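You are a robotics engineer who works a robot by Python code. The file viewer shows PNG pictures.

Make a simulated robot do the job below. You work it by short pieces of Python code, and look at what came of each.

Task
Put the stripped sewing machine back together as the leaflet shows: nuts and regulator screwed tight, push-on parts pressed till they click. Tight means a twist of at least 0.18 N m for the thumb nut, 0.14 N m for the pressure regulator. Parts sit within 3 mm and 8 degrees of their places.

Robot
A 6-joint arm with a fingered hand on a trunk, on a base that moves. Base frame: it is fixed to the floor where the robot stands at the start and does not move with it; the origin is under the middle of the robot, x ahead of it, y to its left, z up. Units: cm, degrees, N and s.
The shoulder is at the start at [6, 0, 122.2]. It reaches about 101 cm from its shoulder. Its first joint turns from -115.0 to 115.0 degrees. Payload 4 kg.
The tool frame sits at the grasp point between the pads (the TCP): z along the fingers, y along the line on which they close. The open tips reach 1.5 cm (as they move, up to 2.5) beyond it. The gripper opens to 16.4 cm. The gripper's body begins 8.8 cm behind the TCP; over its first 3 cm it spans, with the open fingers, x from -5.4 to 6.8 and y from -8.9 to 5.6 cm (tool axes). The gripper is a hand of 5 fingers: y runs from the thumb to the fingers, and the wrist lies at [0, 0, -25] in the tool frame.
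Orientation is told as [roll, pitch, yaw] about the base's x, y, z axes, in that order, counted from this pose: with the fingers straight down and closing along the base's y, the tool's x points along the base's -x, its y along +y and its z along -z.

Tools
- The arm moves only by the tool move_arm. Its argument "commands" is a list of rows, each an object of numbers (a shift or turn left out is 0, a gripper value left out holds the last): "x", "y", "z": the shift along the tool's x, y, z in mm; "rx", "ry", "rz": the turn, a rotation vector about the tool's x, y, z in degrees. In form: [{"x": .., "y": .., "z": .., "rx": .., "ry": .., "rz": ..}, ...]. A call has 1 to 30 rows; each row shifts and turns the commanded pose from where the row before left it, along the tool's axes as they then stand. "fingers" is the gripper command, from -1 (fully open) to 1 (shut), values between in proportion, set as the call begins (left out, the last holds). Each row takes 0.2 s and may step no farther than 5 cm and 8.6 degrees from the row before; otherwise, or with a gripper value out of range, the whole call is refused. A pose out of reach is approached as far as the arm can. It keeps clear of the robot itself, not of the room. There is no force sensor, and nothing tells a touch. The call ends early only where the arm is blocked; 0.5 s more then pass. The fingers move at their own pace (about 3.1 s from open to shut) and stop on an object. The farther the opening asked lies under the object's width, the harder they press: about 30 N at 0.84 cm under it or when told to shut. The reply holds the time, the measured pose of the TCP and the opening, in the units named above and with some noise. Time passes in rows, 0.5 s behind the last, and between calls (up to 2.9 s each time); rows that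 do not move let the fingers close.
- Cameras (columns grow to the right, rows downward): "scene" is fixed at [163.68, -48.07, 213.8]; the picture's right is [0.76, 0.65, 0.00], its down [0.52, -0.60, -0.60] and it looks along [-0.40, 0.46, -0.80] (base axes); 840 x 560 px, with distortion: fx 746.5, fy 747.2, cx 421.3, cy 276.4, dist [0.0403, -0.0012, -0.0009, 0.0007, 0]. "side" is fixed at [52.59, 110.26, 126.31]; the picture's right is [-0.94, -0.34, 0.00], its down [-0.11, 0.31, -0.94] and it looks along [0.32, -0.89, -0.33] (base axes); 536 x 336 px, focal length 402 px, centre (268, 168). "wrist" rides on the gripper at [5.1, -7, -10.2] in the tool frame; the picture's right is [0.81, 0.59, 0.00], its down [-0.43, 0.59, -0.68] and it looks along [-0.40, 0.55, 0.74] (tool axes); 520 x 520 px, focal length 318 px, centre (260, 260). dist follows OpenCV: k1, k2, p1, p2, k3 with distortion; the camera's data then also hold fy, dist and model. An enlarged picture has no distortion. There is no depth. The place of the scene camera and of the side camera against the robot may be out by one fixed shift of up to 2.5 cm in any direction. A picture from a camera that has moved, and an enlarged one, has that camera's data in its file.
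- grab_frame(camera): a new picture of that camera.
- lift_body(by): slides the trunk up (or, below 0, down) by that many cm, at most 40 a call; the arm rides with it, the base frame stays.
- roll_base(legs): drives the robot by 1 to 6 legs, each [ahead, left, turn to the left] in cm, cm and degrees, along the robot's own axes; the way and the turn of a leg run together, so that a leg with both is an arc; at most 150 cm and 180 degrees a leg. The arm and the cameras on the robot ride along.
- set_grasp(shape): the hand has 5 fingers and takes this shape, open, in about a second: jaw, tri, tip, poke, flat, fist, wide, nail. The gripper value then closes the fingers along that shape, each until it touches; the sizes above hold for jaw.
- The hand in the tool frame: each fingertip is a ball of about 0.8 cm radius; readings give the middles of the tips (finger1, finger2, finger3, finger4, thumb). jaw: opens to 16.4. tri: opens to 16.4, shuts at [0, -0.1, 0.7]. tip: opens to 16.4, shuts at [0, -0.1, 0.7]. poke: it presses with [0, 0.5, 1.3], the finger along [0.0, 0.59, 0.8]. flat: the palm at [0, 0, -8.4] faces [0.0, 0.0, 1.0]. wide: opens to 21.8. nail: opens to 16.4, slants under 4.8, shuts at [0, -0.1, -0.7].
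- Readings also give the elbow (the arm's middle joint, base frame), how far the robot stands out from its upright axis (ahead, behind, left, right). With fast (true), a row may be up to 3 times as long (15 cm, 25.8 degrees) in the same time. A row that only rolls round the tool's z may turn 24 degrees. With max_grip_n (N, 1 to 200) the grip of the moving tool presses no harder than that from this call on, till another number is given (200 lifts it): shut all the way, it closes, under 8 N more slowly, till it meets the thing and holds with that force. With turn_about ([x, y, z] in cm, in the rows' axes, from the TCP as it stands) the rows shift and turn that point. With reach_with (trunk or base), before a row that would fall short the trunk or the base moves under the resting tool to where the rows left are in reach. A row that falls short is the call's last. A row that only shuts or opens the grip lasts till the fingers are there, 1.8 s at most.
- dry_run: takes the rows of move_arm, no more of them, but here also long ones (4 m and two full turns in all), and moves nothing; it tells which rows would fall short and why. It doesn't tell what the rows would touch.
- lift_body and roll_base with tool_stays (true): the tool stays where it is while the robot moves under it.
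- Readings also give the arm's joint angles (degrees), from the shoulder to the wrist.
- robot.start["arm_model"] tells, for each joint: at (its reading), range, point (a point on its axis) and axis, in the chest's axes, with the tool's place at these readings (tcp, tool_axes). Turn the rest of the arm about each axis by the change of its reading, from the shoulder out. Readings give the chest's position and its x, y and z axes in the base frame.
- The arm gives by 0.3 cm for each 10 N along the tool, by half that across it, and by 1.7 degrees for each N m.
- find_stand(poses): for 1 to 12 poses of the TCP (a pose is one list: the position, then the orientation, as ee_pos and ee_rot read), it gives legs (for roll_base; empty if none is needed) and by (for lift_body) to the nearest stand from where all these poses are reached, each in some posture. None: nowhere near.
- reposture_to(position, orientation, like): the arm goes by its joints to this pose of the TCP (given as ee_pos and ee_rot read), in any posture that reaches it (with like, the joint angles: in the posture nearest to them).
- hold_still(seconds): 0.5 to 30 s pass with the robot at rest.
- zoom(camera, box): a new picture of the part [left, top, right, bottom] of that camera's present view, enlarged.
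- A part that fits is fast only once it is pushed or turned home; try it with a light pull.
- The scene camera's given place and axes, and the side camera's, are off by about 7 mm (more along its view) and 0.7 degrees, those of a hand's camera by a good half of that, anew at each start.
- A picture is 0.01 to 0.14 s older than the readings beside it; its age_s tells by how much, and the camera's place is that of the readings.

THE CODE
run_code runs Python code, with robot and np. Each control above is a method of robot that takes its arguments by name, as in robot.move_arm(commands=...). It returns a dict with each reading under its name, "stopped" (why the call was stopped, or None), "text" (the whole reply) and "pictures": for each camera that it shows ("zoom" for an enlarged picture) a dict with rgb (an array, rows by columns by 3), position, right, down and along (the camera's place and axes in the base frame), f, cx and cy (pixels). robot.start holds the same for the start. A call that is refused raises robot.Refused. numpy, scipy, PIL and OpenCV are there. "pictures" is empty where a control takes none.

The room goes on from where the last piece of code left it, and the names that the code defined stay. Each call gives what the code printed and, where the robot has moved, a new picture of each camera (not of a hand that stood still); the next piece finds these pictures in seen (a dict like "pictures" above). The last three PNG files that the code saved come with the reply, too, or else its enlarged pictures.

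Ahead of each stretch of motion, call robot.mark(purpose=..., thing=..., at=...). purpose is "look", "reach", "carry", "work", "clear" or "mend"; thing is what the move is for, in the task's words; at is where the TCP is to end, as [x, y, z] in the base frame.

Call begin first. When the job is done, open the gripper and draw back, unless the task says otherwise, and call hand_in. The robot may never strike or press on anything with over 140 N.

Request:
begin()

```text
The code runs in /workdir/runs/start0.
time: 0.0
ee_pos: [48.42, -10.65, 121.98]
ee_rot: [-0.1, 0.0, -0.1]
width: 16.39
shape: jaw
fingertips: [[8.53, -2.81, 0.75], [5.31, 7.24, 0.77], [-5.3, 7.3, 0.75], [-8.5, -2.84, 0.71], [-0.04, -9.01, 0.69]]
joint angles: [14.1, 0.8, 0.0, 109.5, 0.0, 69.7, -104.1]
elbow: [10.33, -1.05, 157.41]
trunk travel left (down, up): [-75.0, 24.0]
robot x, y, heading: [-0.23, -0.51, 0.1]
stands out: [58.1, 30.8, 30.8, 30.8]
chest position: [0.02, 0.07, 122.23]
chest axes: [[1.0, 0.0, -0.0008], [0.0, 1.0, -0.0006], [0.0008, 0.0006, 1.0]]
at 0 s; pictures: scene, wrist, side
```

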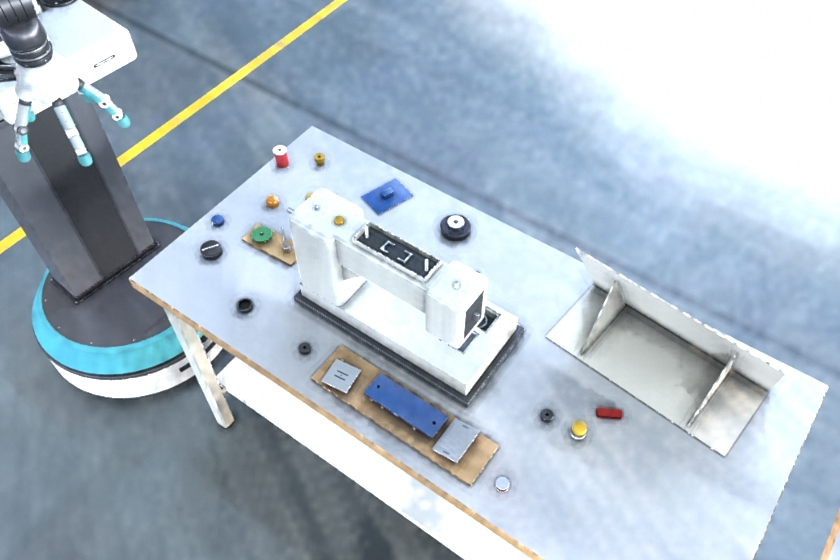

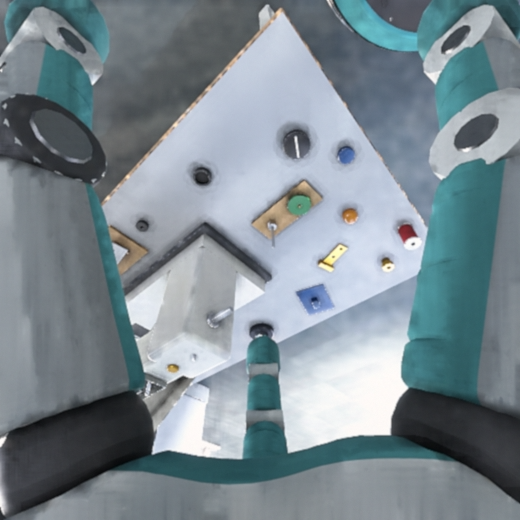

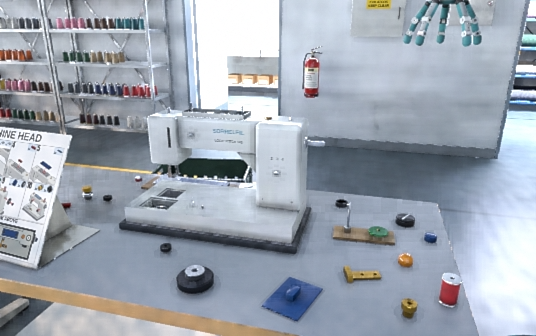

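```python
import json
print({k:(v if k!='pictures' else list(v.keys())) for k,v in robot.start.items() if k!='text'})
r=robot.zoom(camera='side',box=[0,120,110,270])
print(r.keys())
print({k:(v if k!='rgb' else v.shape) for k,v in r['pictures']['zoom'].items()})
r=robot.zoom(camera='side',box=[110,90,330,260])
r=robot.zoom(camera='side',box=[310,180,480,330])
```

```text
{'stopped': None, 'time': 0.0, 'ee_pos': [48.42, -10.65, 121.98], 'ee_rot': [-0.1, 0.0, -0.1], 'width': 16.39, 'shape': 'jaw', 'fingertips': [[8.53, -2.81, 0.75], [5.31, 7.24, 0.77], [-5.3, 7.3, 0.75], [-8.5, -2.84, 0.71], [-0.04, -9.01, 0.69]], 'joint angles': [14.1, 0.8, 0.0, 109.5, 0.0, 69.7, -104.1], 'elbow': [10.33, -1.05, 157.41], 'trunk travel left (down, up)': [-75.0, 24.0], 'robot x, y, heading': [-0.23, -0.51, 0.1], 'stands out': [58.1, 30.8, 30.8, 30.8], 'chest position': [0.02, 0.07, 122.23], 'chest axes': [[1.0, 0.0, -0.0008], [0.0, 1.0, -0.0006], [0.0008, 0.0006, 1.0]], 'pictures': ['scene', 'wrist', 'side'], 'arm_model': {'at': [14.11, 0.84, 0.0, 109.49, -0.03, 69.66, -104.07], 'range': [[-112.0, 112.0], [-18.0, 155.0], [0.0, 0.0], [2.0, 147.0], [-164.0, 164.0], [-81.0, 81.0], [-172.0, 172.0]], 'point': [[5.91, -0.06, -9.96], [5.9, -0.07, 0.04], [6.04, -0.11, 10.62], [10.15, -1.16, 35.26], [23.23, -4.45, 34.42], [48.23, -10.73, 24.89], [48.24, -10.72, 17.89]], 'axis': [[0.0008, 0.0006, -1.0], [0.2437, 0.9699, 0.0007], [0.0, 0.0, 0.0], [0.2437, 0.9699, 0.0007], [0.9097, -0.2283, -0.3468], [0.2435, 0.9699, 0.0003], [0.0008, 0.0001, -1.0]], 'slides': [False, False, False, False, False, False, False], 'tcp': [48.26, -10.72, -0.11], 'tool_axes': [[-1.0, 0.0004, -0.0008], [0.0004, 1.0, 0.0001], [0.0008, 0.0001, -1.0]]}}
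dict_keys(['stopped', 'text', '2.24 times; it has an f, cx and cy of its own', 'pictures'])
{'position': array([ 52.59, 110.26, 126.31]), 'right': array([-0.9396, -0.3422,  0.    ]), 'down': array([-0.1145,  0.3144, -0.9424]), 'along': array([ 0.3225, -0.8855, -0.3346]), 'f': 899.8, 'cx': 600.3, 'cy': 107.5, 'age_s': 0.05, 'rgb': (336, 536, 3)}
at 0 s; pictures: 002_zoom.png, 003_zoom.png, 004_zoom.png
```

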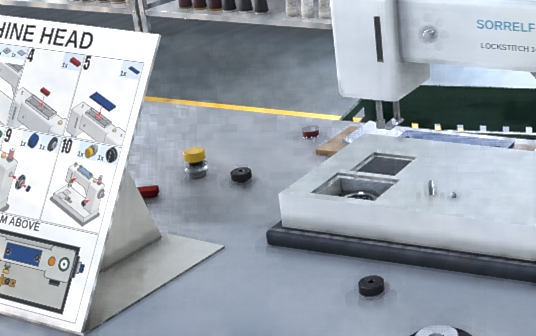

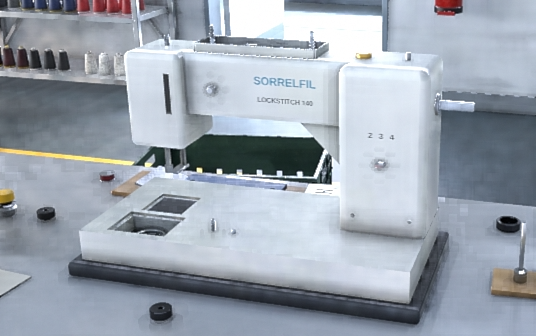

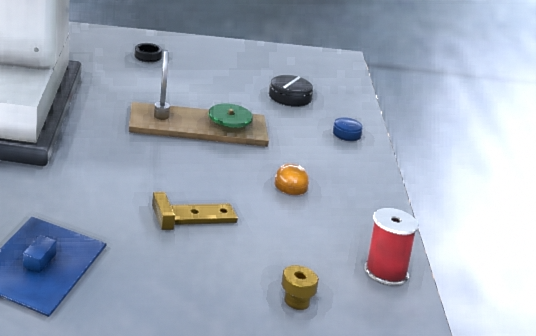

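```python
from PIL import Image
import cv2
def save(p,name,scale=1):
    im=p['rgb'] if isinstance(p,dict) else p
    if scale!=1: im=cv2.resize(im,None,fx=scale,fy=scale,interpolation=cv2.INTER_CUBIC)
    Image.fromarray(im).save(name)
def Z(cam,box):
    return robot.zoom(camera=cam,box=box)['pictures']['zoom']
a=Z('side',[0,130,89,186]); b=Z('side',[0,170,89,226]); c=Z('side',[0,212,89,268])
save(a,'a.png',2);save(b,'b.png',2);save(c,'c.png',2)
print(a['f'],a['cx'],a['cy'])
```

```text
2410.3 1608.0 228.0
at 0 s; pictures: a.png, b.png, c.png
```

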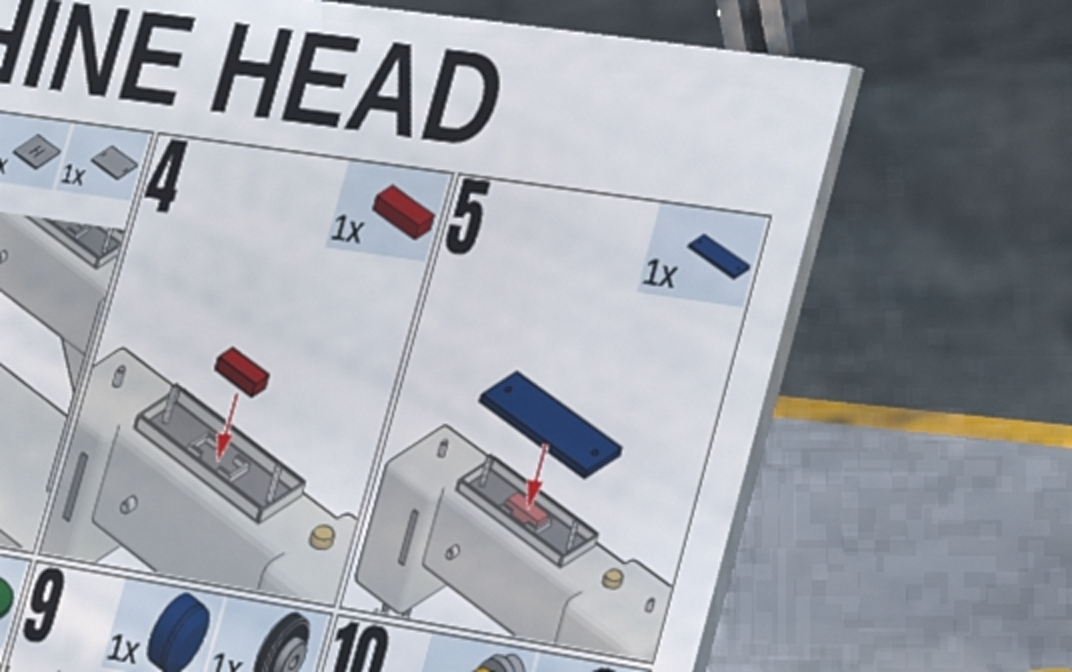

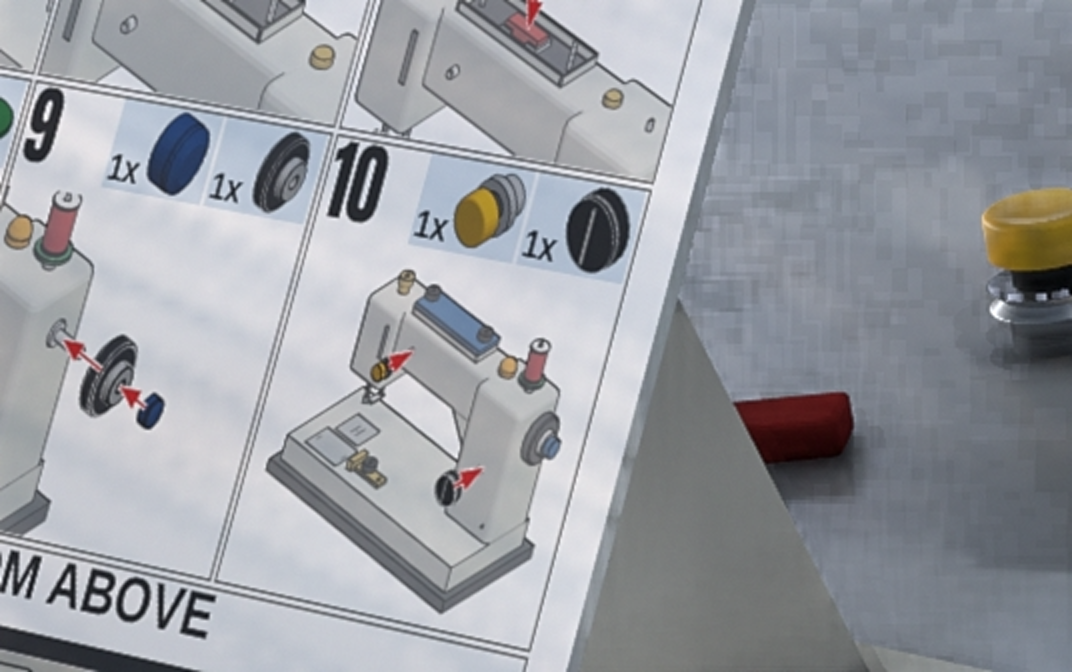

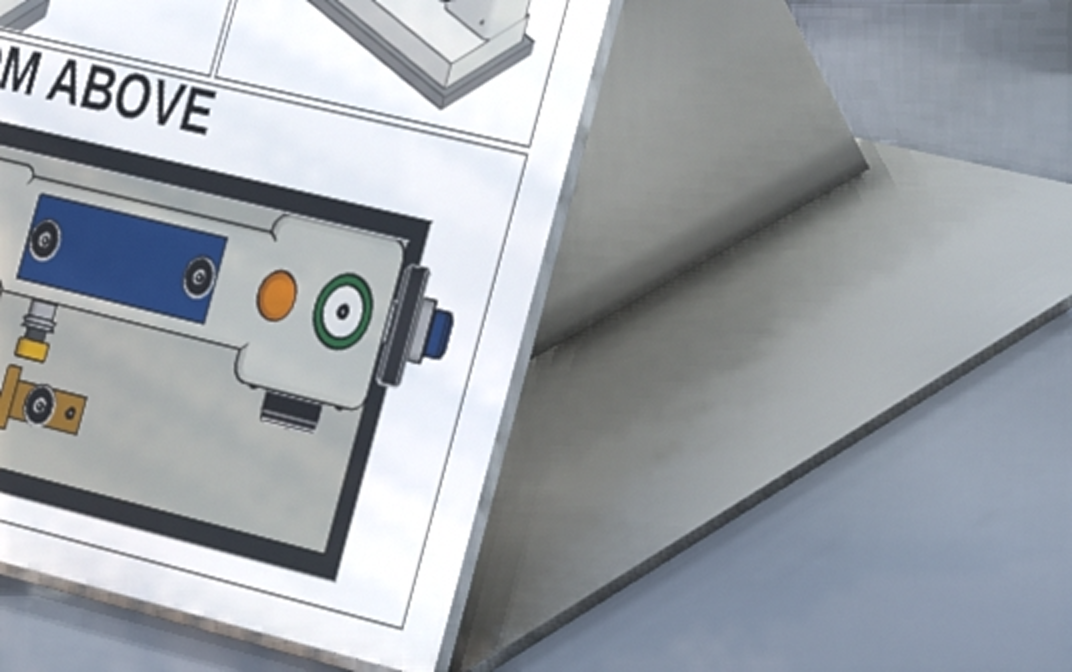

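```python
S={}
S['a']=Z('scene',[180,130,350,290]); S['b']=Z('scene',[290,330,520,500]); S['c']=Z('scene',[280,170,530,400])
for k in 'abc': save(S[k],k+'.png',1.5); print({kk:v for kk,v in S[k].items() if kk!='rgb'})
```

```text
{'position': array([163.68, -48.07, 213.8 ]), 'right': array([0.7562, 0.6544, 0.    ]), 'down': array([ 0.5212, -0.6023, -0.6047]), 'along': array([-0.3957,  0.4572, -0.7965]), 'f': 2640.8, 'cx': 971.1, 'cy': 516.2, 'age_s': 0.112}
{'position': array([163.68, -48.07, 213.8 ]), 'right': array([0.7562, 0.6544, 0.    ]), 'down': array([ 0.5212, -0.6023, -0.6047]), 'along': array([-0.3957,  0.4572, -0.7965]), 'f': 2489.2, 'cx': 474.2, 'cy': -178.7, 'age_s': 0.112}
{'position': array([163.68, -48.07, 213.8 ]), 'right': array([0.7562, 0.6544, 0.    ]), 'down': array([ 0.5212, -0.6023, -0.6047]), 'along': array([-0.3957,  0.4572, -0.7965]), 'f': 1834.7, 'cx': 459.8, 'cy': 261.0, 'age_s': 0.112}
at 0 s; pictures: a.png, b.png, c.png
```

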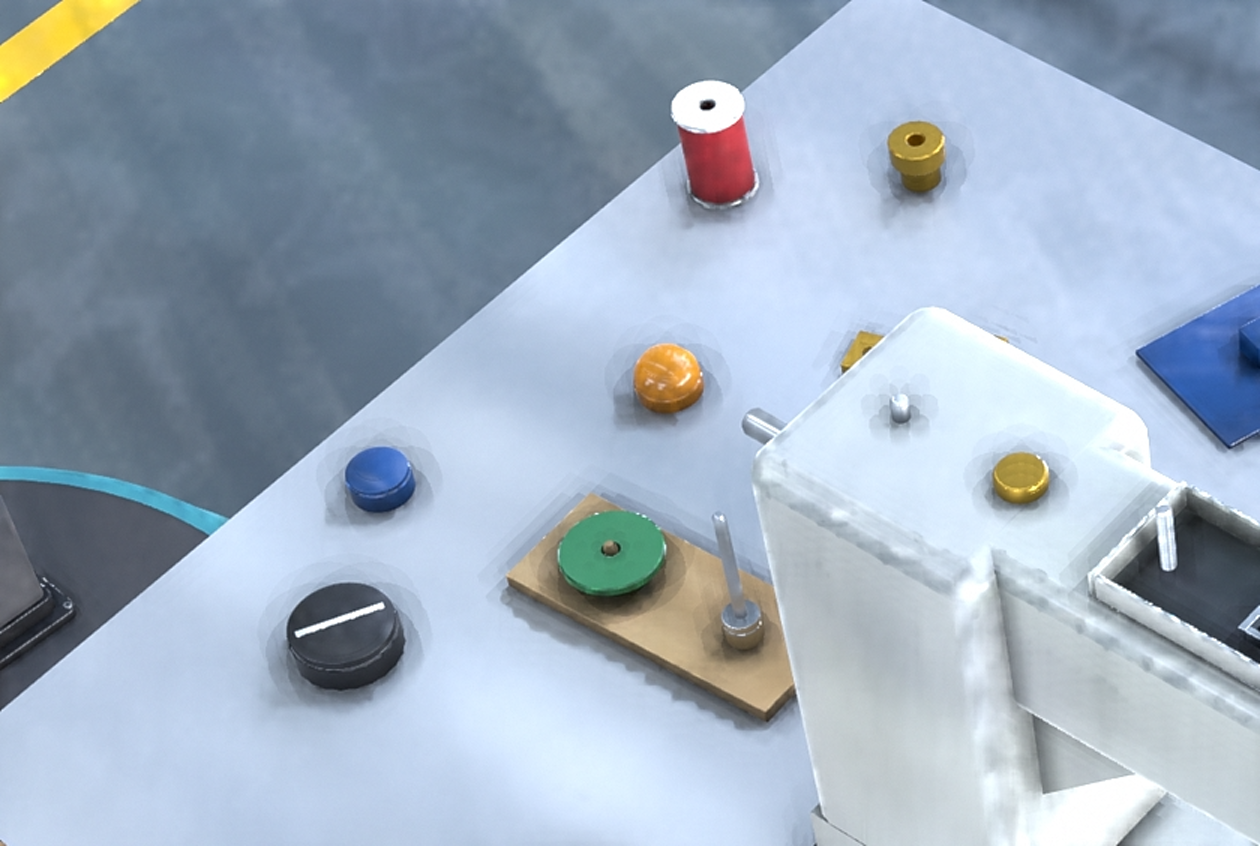

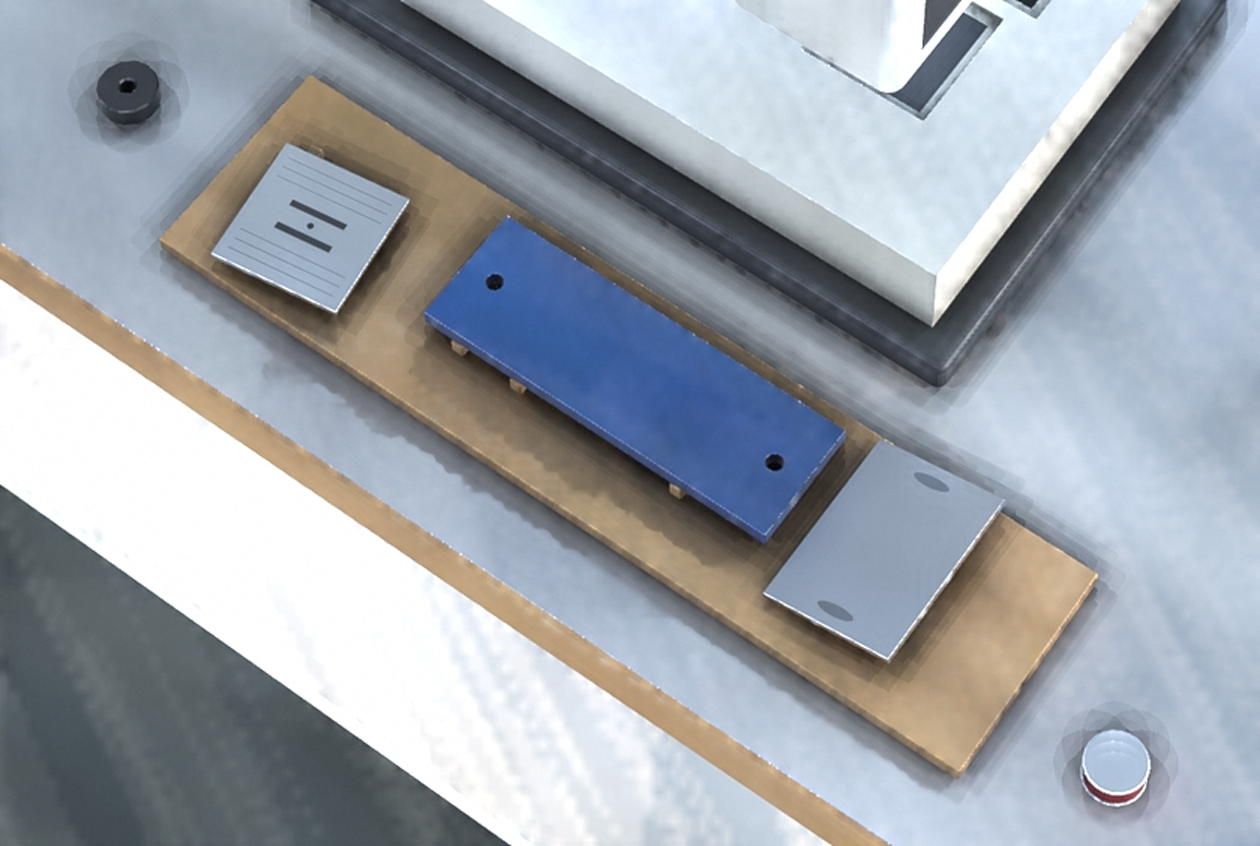

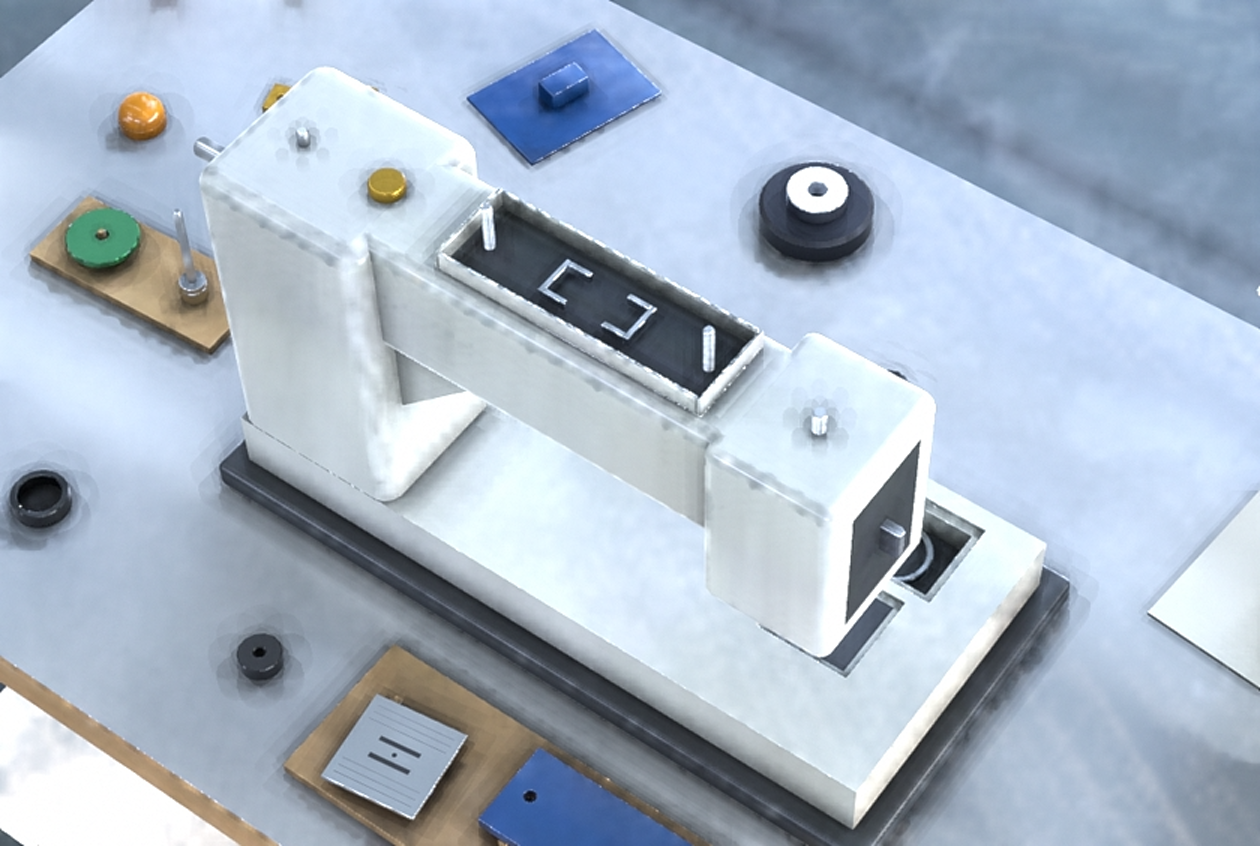

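```python
from scipy.spatial.transform import Rotation as Rot
from scipy.optimize import least_squares
np.set_printoptions(precision=2,suppress=True,linewidth=160)
def ray(p,u,v):
    if 'dist' in p and p['dist'] is not None:
        K=np.array([[p['f'],0,p['cx']],[0,p.get('fy',p['f']),p['cy']],[0,0,1]])
        x,y=cv2.undistortPoints(np.array([[[u,v]]],float),K,np.array(p['dist'],float))[0,0]
    else:
        x,y=(u-p['cx'])/p['f'],(v-p['cy'])/p['f']
    d=np.array(p['along'])+x*np.array(p['right'])+y*np.array(p['down'])
    return np.array(p['position'],float),d/np.linalg.norm(d)
def proj(p,X):
    X=np.atleast_2d(np.array(X,float))-np.array(p['position'])
    c=np.stack([X@p['right'],X@p['down'],X@p['along']],1)
    if 'dist' in p and p['dist'] is not None:
        K=np.array([[p['f'],0,p['cx']],[0,p.get('fy',p['f']),p['cy']],[0,0,1]])
        return cv2.projectPoints(c,np.zeros(3),np.zeros(3),K,np.array(p['dist'],float))[0][:,0].squeeze()
    return (c[:,:2]/c[:,2:]*p['f']+[p['cx'],p['cy']]).squeeze()
def tri(rays):
    A=np.zeros((3,3));b=np.zeros(3)
    for o,d in rays:
        M=np.eye(3)-np.outer(d,d);A+=M;b+=M@o
    X=np.linalg.solve(A,b)
    return X,np.array([np.linalg.norm(np.cross(X-o,d)) for o,d in rays])
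def onz(r,z):
    o,d=r; return o+d*(z-o[2])/d[2]
P0=robot.start['pictures']
sc,si,wr=P0['scene'],P0['side'],P0['wrist']
for k in P0: print(k,{kk:v for kk,v in P0[k].items() if kk!='rgb'})
pts={'spool':((280,150),(451,278),(415,243)),'reg':((319,157),(409,302),(389,267)),'green':((261,233),(377,231),(299,205)),'dial':((210,248),(405,217),(297,144)),'bluecap':((217,219),(430,235),(346,155)),'orange':((272,200),(405,258),(350,216)),'case':((245,304),(341,201),(202,176)),'brass':((339,219),(275,119),(173,369))}
for k,(a,b,c) in pts.items():
    print(k,tri([ray(sc,*a),ray(si,*b)]),tri([ray(sc,*a),ray(si,*b),ray(wr,*c)]))
```

```text
scene {'position': array([163.68, -48.07, 213.8 ]), 'right': array([0.76, 0.65, 0.  ]), 'down': array([ 0.52, -0.6 , -0.6 ]), 'along': array([-0.4 ,  0.46, -0.8 ]), 'f': 746.5, 'cx': 421.3, 'cy': 276.4, 'fy': 747.2, 'dist': array([ 0.04, -0.  , -0.  ,  0.  ,  0.  ]), 'model': 'radial', 'age_s': 0.112}
wrist {'position': array([ 43.18, -17.63, 132.1 ]), 'right': array([-0.81,  0.59,  0.  ]), 'down': array([0.43, 0.6 , 0.68]), 'along': array([ 0.4 ,  0.55, -0.74]), 'f': 318.3, 'cx': 260.0, 'cy': 260.0, 'age_s': 0.022}
side {'position': array([ 52.59, 110.26, 126.31]), 'right': array([-0.94, -0.34,  0.  ]), 'down': array([-0.11,  0.31, -0.94]), 'along': array([ 0.32, -0.89, -0.33]), 'f': 401.7, 'cx': 268.0, 'cy': 168.0, 'age_s': 0.05}
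spool (array([42.28, 35.92, 79.86]), array([0.46, 0.46])) (array([42.11, 36.09, 79.95]), array([0.63, 0.34, 0.37]))
reg (array([49.51, 42.45, 77.15]), array([0.43, 0.43])) (array([49.36, 42.63, 77.26]), array([0.58, 0.33, 0.33]))
green (array([57.77, 15.19, 76.86]), array([0.13, 0.13])) (array([57.68, 15.41, 76.93]), array([0.3 , 0.12, 0.27]))
dial (array([51.62,  4.28, 76.59]), array([0.43, 0.43])) (array([51.5 ,  4.52, 76.64]), array([0.54, 0.39, 0.31]))
bluecap (array([45.24, 11.56, 76.03]), array([0.43, 0.43])) (array([45.25, 11.76, 76.14]), array([0.5 , 0.41, 0.23]))
orange (array([50.71, 24.71, 75.96]), array([0.36, 0.36])) (array([50.62, 24.82, 75.99]), array([0.43, 0.31, 0.18]))
case (array([70.11, -1.02, 76.34]), array([0.39, 0.39])) (array([69.81, -0.69, 76.22]), array([0.56, 0.46, 0.49]))
brass (array([ 86.24,  15.24, 103.42]), array([0.96, 0.96])) (array([ 86.22,  15.38, 103.52]), array([0.98, 0.96, 0.21]))
at 0 s; pictures: none, as the robot has not moved
```

```python
for k,(uv,z) in {'tabA':((313,127),75),'tabB':((131,281),75),'tabC':((828,388),75),'tabD':((540,559),75),'leafL':((577,249),100),'leafR':((782,374),100),'leafbase1':((546,337),75),'leafbase2':((724,456),75),
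 'plinth1':((294,297),76.5),'plinth2':((467,401),76.5),'plinth3':((524,329),76.5),'bobbin':((502,483),76),'red':((609,412),76),'tens':((579,427),78),'nutA':((547,414),76),'nutB':((304,347),76),'wheel':((455,222),78),'faceplate':((387,195),76),
 'needleplate':((341,375),77),'cover':((405,406),77),'slide':((456,440),77)}.items():
    print(k,onz(ray(sc,*uv),z))
print('leaf corner',tri([ray(sc,577,249),ray(si,71.5,135.5)]))
def topview(p,z,xr,yr,res):
    xs=np.arange(xr[0],xr[1],res); ys=np.arange(yr[1],yr[0],-res)
    X,Y=np.meshgrid(xs,ys)
    uv=proj(p,np.stack([X.ravel(),Y.ravel(),np.full(X.size,z)],1)).astype(np.float32)
    return cv2.remap(p['rgb'],uv[:,0].reshape(X.shape),uv[:,1].reshape(X.shape),cv2.INTER_CUBIC)
im=topview(sc,75,(-40,200),(-50,100),0.2)
for x in range(-40,200,20):
    cv2.line(im,(int((x+40)*5),0),(int((x+40)*5),750),(255,0,0),1);cv2.putText(im,str(x),(int((x+40)*5),12),0,0.4,(255,255,0))
for y in range(-40,100,20):
    cv2.line(im,(0,int((100-y)*5)),(1200,int((100-y)*5)),(255,0,0),1);cv2.putText(im,str(y),(0,int((100-y)*5)),0,0.4,(255,255,0))
save(im,'a.png')
```

```text
tabA [38.61 51.02 75.  ]
tabB [ 44.88 -13.34  75.  ]
tabC [177.45  64.76  75.  ]
tabD [152.79  -2.78  75.  ]
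leafL [125.86  42.36 100.  ]
leafR [168.02  41.96 100.  ]
leafbase1 [126.36  36.89  75.  ]
leafbase2 [168.46  36.99  75.  ]
plinth1 [77.54  7.49 76.5 ]
plinth2 [123.49  12.66  76.5 ]
plinth3 [121.93  34.53  76.5 ]
bobbin [139.28   3.66  76.  ]
red [146.63  29.83  76.  ]
tens [144.19  22.03  78.  ]
nutA [137.43  21.23  76.  ]
nutB [88.58 -0.03 76.  ]
wheel [91.58 47.68 78.  ]
faceplate [71.8  44.85 76.  ]
needleplate [99.94 -0.08 77.  ]
cover [114.83   3.31  77.  ]
slide [127.34   4.35  77.  ]
leaf corner (array([126.59,  40.69, 102.14]), array([0.03, 0.03]))
at 0 s; pictures: a.png
```

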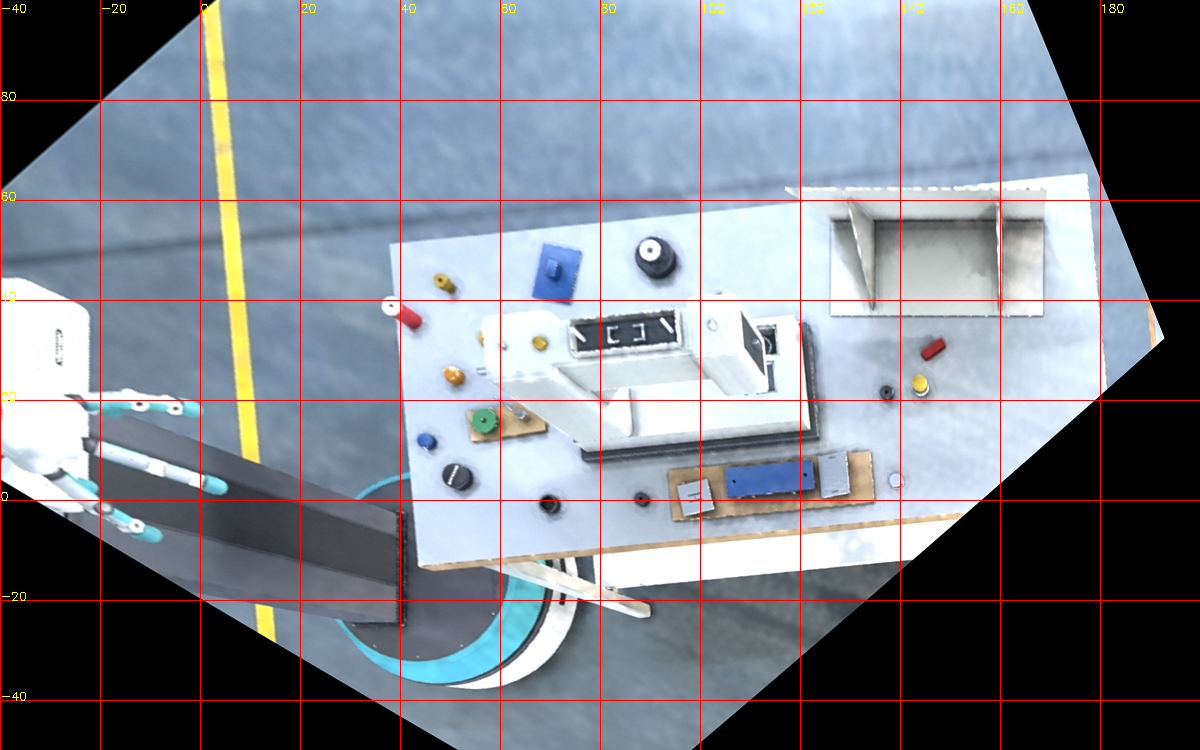

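```python
import time
print([m for m in dir(robot) if not m.startswith('_')])
a=Z('scene',[0,0,250,180]); b=Z('side',[385,0,505,60]); c=Z('scene',[0,180,360,440])
save(a,'a.png');save(b,'b.png',1.5);save(c,'c.png')
print(proj(sc,[[52.6,110.3,0],[52.6,110.3,126]]))
```

```text
['Refused', 'start']
[[ 472.49  213.8 ]
 [ 501.18 -130.91]]
at 0 s; pictures: a.png, b.png, c.png
```

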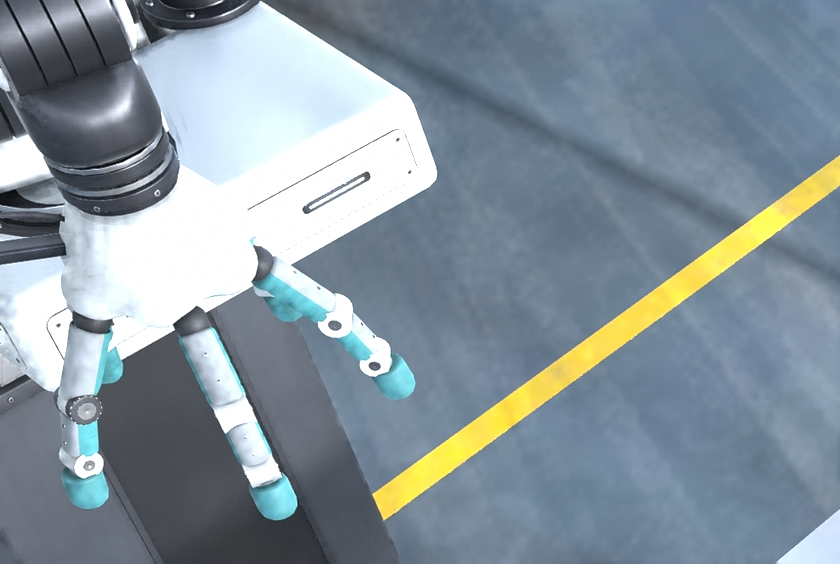

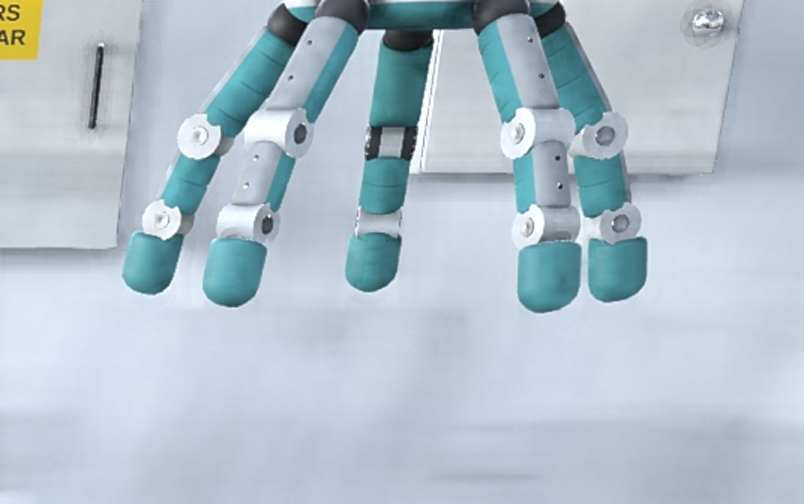

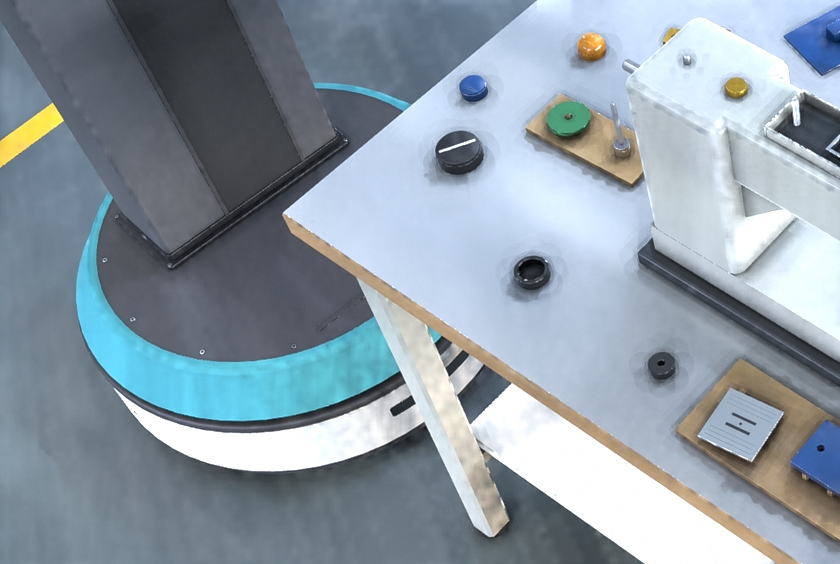

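```python
R0=np.diag([-1.,1,-1])
def Rof(rpy): return Rot.from_euler('xyz',rpy,degrees=True).as_matrix()@R0
def rpyof(R): return Rot.from_matrix(R@R0.T).as_euler('xyz',degrees=True)
def rv(v): return Rot.from_rotvec(np.radians(np.array(v,float))).as_matrix()
def unit(v): v=np.array(v,float); return v/np.linalg.norm(v)
AM=robot.start['arm_model']
def fk(q):
    R=np.eye(3);t=np.zeros(3);pts=[]
    for i in range(7):
        a=np.array(AM['axis'][i]);p=np.array(AM['point'][i]);pts.append(R@p+t)
        if np.linalg.norm(a)<.5: continue
        Ri=rv(unit(a)*(q[i]-AM['at'][i])); t=R@(p-Ri@p)+t; R=R@Ri
    return R@np.array(AM['tcp'])+t, R@np.array(AM['tool_axes']).T, np.array(pts)
RG=np.array(AM['range'])
def ik(P,R,base,zc,q0):
    Rb=rv([0,0,base[2]]);c=np.array([base[0],base[1],zc])
    Pl=Rb.T@(np.array(P)-c);Rl=Rb.T@R; idx=[0,1,3,4,5,6]
    def f(x):
        q=np.zeros(7);q[idx]=x;p,r,_=fk(q)
        return np.r_[p-Pl,Rot.from_matrix(r@Rl.T).as_rotvec()*30]
    x0=np.clip(np.array(q0,float)[idx],RG[idx,0]+.01,RG[idx,1]-.01)
    s=least_squares(f,x0,bounds=(RG[idx,0],RG[idx,1]),xtol=1e-6,ftol=1e-6)
    q=np.zeros(7);q[idx]=s.x
    return q,np.linalg.norm(s.fun),fk(q)[2]@Rb.T+c
SZ={'scene':(840,560),'side':(536,336),'wrist':(520,520)}
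def mosaic(cam,box,k=6):
    W,H=SZ[cam];tw,th=W/k,H/k;tiles=[]
    nx=int(np.ceil((box[2]-box[0])/(tw-6)));ny=int(np.ceil((box[3]-box[1])/(th-6)))
    for x in np.linspace(box[0],max(box[0],box[2]-tw),nx):
        for y in np.linspace(box[1],max(box[1],box[3]-th),ny):
            tiles.append(Z(cam,[float(x),float(y),float(min(W,x+tw)),float(min(H,y+th))]))
    f=np.mean([t['f'] for t in tiles])
    x0=min(-t['cx']/t['f']*f for t in tiles);x1=max((t['rgb'].shape[1]-t['cx'])/t['f']*f for t in tiles)
    y0=min(-t['cy']/t['f']*f for t in tiles);y1=max((t['rgb'].shape[0]-t['cy'])/t['f']*f for t in tiles)
    w,h=int(x1-x0),int(y1-y0);acc=np.zeros((h,w,3),np.float32);wt=np.zeros((h,w),np.float32)
    for t in tiles:
        s=f/t['f'];M=np.array([[s,0,-x0-t['cx']*s],[0,s,-y0-t['cy']*s]])
        hh,ww=t['rgb'].shape[:2]
        m=np.minimum.outer(np.minimum(np.arange(hh),np.arange(hh)[::-1]),np.minimum(np.arange(ww),np.arange(ww)[::-1])).astype(np.float32)
        m=cv2.warpAffine(m,M,(w,h));acc+=cv2.warpAffine(t['rgb'],M,(w,h),flags=cv2.INTER_CUBIC,borderMode=cv2.BORDER_REPLICATE)*m[...,None];wt+=m
    o={kk:tiles[0][kk] for kk in('position','right','down','along')};o.update(f=f,cx=-x0,cy=-y0,rgb=(acc/np.maximum(wt,1e-3)[...,None]).astype(np.uint8),cam=cam)
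    return o
t0=time.time()
MS=mosaic('scene',[125,115,670,520]);print(time.time()-t0,MS['rgb'].shape,MS['f'])
MI=mosaic('side',[0,95,480,330]);print(time.time()-t0,MI['rgb'].shape,MI['f'])
HS=Z('scene',[0,85,140,178]);HI=Z('side',[398,0,487,56])
save(cv2.resize(MS['rgb'],None,fx=.3,fy=.3,interpolation=cv2.INTER_AREA),'a.png')
print(Rof(robot.start['ee_rot']).T@(wr['position']-np.array(robot.start['ee_pos'])))
print(robot.start['text'][:300]); print(repr(wr['right']),wr['position'].tolist())
```

```text
57.97577238082886 (2438, 3267, 3) 4499.332
84.93439102172852 (1409, 2879, 3) 2409.7000000000003
[  5.23  -7.01 -10.11]
time: 0.0
ee_pos: [48.42, -10.65, 121.98]
ee_rot: [-0.1, 0.0, -0.1]
width: 16.39
shape: jaw
fingertips: [[8.53, -2.81, 0.75], [5.31, 7.24, 0.77], [-5.3, 7.3, 0.75], [-8.5, -2.84, 0.71], [-0.04, -9.01, 0.69]]
joint angles: [14.1, 0.8, 0.0, 109.5, 0.0, 69.7, -104.1]
elbow: [10.33, -1.05, 157.41]
trunk
array([-0.81,  0.59,  0.  ]) [43.18, -17.63, 132.1]
at 0 s; pictures: a.png
```

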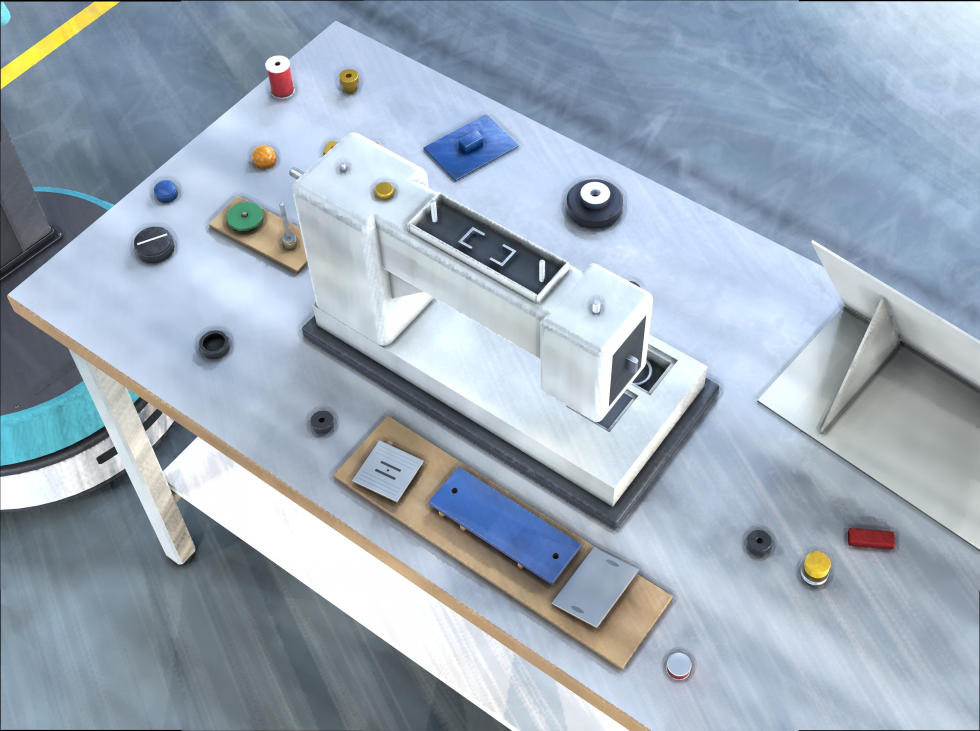

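```python
def crop(p,c,size=(400,400),s=1.0):
    c=np.array(c,float)
    if len(c)==3: c=proj(p,c)
    w,h=size;M=np.array([[s,0,w/2-c[0]*s],[0,s,h/2-c[1]*s]])
    o=dict(p);src=p['rgb']
    if s<0.8: src=cv2.GaussianBlur(src,(0,0),0.4/s)
    o['rgb']=cv2.warpAffine(src,M,(w,h),flags=cv2.INTER_CUBIC);o['f']=p['f']*s
    if 'fy' in p:o['fy']=p['fy']*s
    o['cx']=p['cx']*s+M[0,2];o['cy']=p['cy']*s+M[1,2];return o
SH={}
def sheet(ps,name='a',cols=None):
    cols=cols or len(ps);w=max(p['rgb'].shape[1] for p in ps);h=max(p['rgb'].shape[0] for p in ps)
    rows=(len(ps)+cols-1)//cols;im=np.zeros((rows*h,cols*w,3),np.uint8)
    for i,p in enumerate(ps):
        a=p['rgb'];im[i//cols*h:i//cols*h+a.shape[0],i%cols*w:i%cols*w+a.shape[1]]=a
    SH[name]=(ps,cols,w,h);Image.fromarray(im).save(name+'.png')
def sp(name,u,v):
    ps,cols,w,h=SH[name];i=int(v//h)*cols+int(u//w);return ps[i],u%w,v%h
def sray(name,u,v): return ray(*sp(name,u,v))
sheet([crop(MI,[98,20,92],(1400,900),1.2)],'a')
sheet([crop(MS,[100,18,96],(1500,1000),0.95)],'b')
sheet([crop(HS,(420,280),(840,560)),crop(HI,(268,168),(700,560),1.3)],'c')
```

```text
at 0 s; pictures: a.png, b.png, c.png
```

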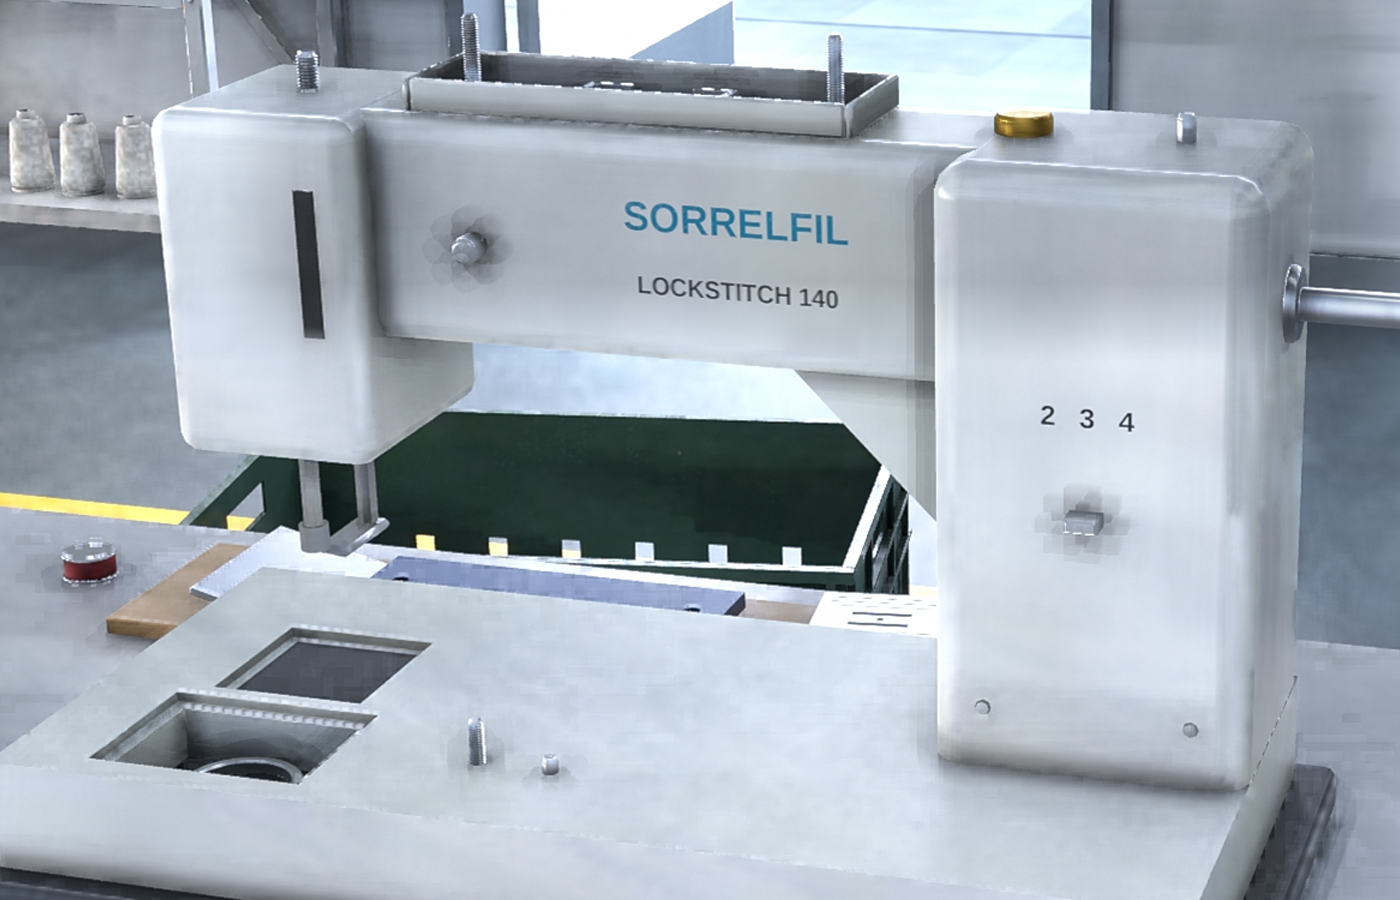

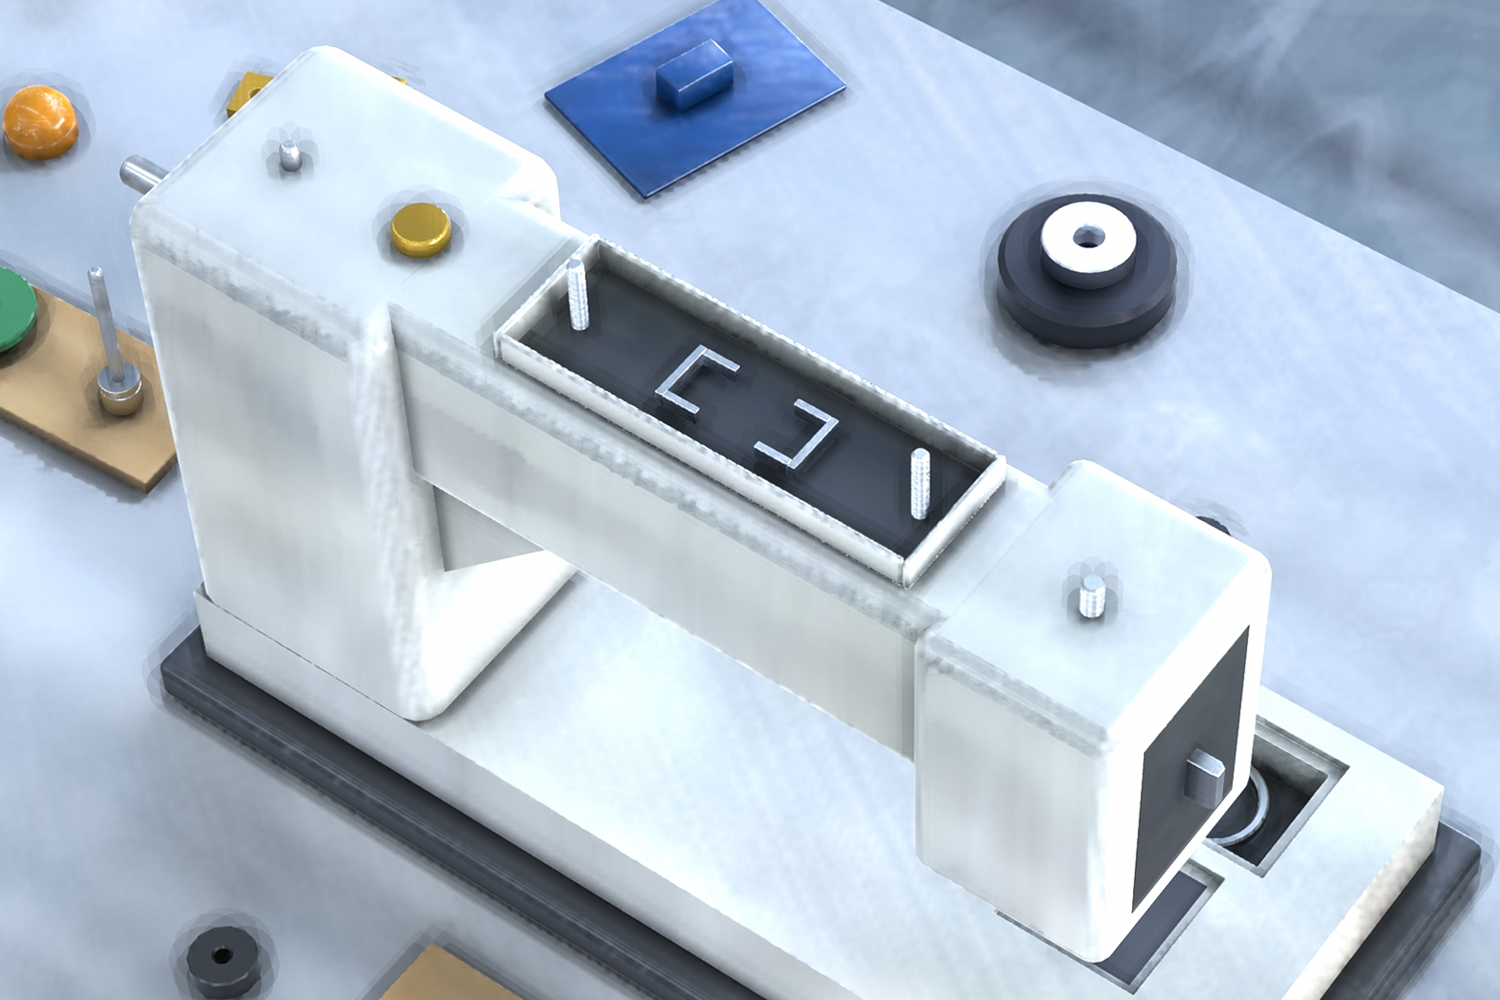

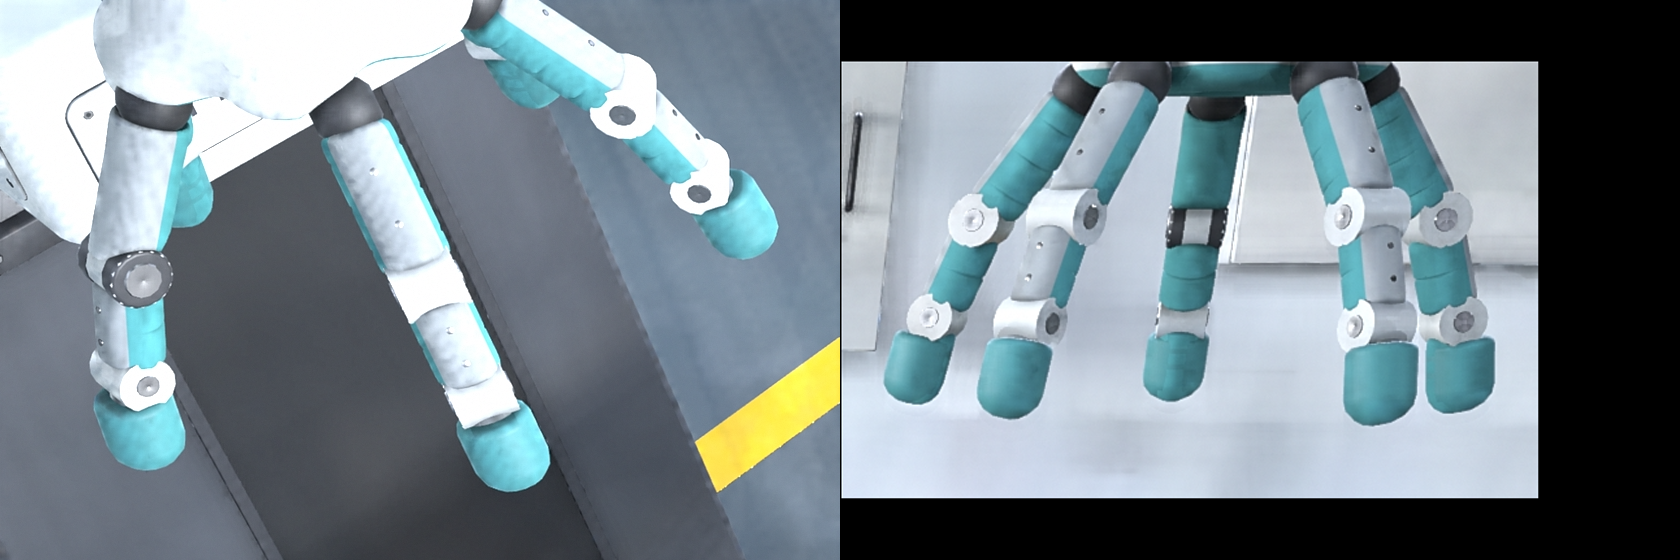

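```python
OBS=[]
def ob(name,sh,u,v):
    p,uu,vv=sp(sh,u,v);q={k:p[k] for k in p if k!='rgb'};OBS.append((name,q,uu,vv))
for n,a,b in [('studR',(835,35),(575,263)),('studL',(470,14),(920,453)),('studReg',(307,53),(1092,581)),('studSp',(1186,114),(289,145)),('brass',(1024,116),(421,226)),
 ('rimFR',(848,104),(595,236)),('rimFL',(406,77),(1005,457)),('rimBR',(899,76),(497,334)),('slFL',(90,758),(1351,767)),('slBL',(178,691),(1264,877)),('npBL',(294,626),(1136,992)),('npFL',(214,686),(1225,879)),('npBR',(433,643),(996,912))]:
    ob(n,'a',*a);ob(n,'b',*b);print(n,tri([sray('a',*a),sray('b',*b)]))
for n,a in [('slFR',(300,783)),('slBR',(379,711)),('npFR',(362,703)),('gStud',(476,719)),('gStud0',(477,762)),('gPin',(550,757)),('gPin0',(550,771)),('bedBL',(261,567))]: ob(n,'a',*a)
ob('bedFL','b',1442,788);ob('rimBL','b',905,560)
HS['cam']='scene';HI['cam']='side'
pp=[[42.2,36,77],[49.5,42.5,76.5],[57.8,15.2,76.5],[51.6,4.3,76],[91.5,47.5,76.5],[71.8,44.8,75.5],[137.4,21.2,76],[144.2,22,77],[139.3,3.7,76],[64.5,15.5,79]]
sheet([crop(MS,x,(300,300),0.9 if i==5 else 1.1) for i,x in enumerate(pp)],'a',5)
sheet([crop(MI,x,(300,300),0.8 if i==5 else (1.1 if i<6 or i==9 else 2)) for i,x in enumerate(pp)],'b',5)
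```

```text
studR (array([ 94.46,  15.55, 106.67]), array([0.25, 0.25]))
studL (array([108.55,  16.83, 106.82]), array([0.15, 0.15]))
studReg (array([115.22,  17.54, 105.06]), array([0.09, 0.09]))
studSp (array([ 81.68,  14.36, 104.42]), array([0.33, 0.33]))
brass (array([ 87.54,  14.88, 104.05]), array([0.32, 0.32]))
rimFR (array([ 92.92,  18.01, 104.76]), array([0.23, 0.23]))
rimFL (array([109.75,  19.65, 104.91]), array([0.18, 0.18]))
rimBR (array([ 93.26,  12.73, 104.68]), array([0.35, 0.35]))
slFL (array([117.6 ,  31.43,  81.47]), array([0.04, 0.04]))
slBL (array([118.14,  25.36,  81.56]), array([0.08, 0.08]))
npBL (array([117.62,  18.38,  81.62]), array([0.16, 0.16]))
npFL (array([117.13,  24.4 ,  81.53]), array([0.04, 0.04]))
npBR (array([111.56,  17.75,  81.49]), array([0.17, 0.17]))
at 0 s; pictures: a.png, b.png
```

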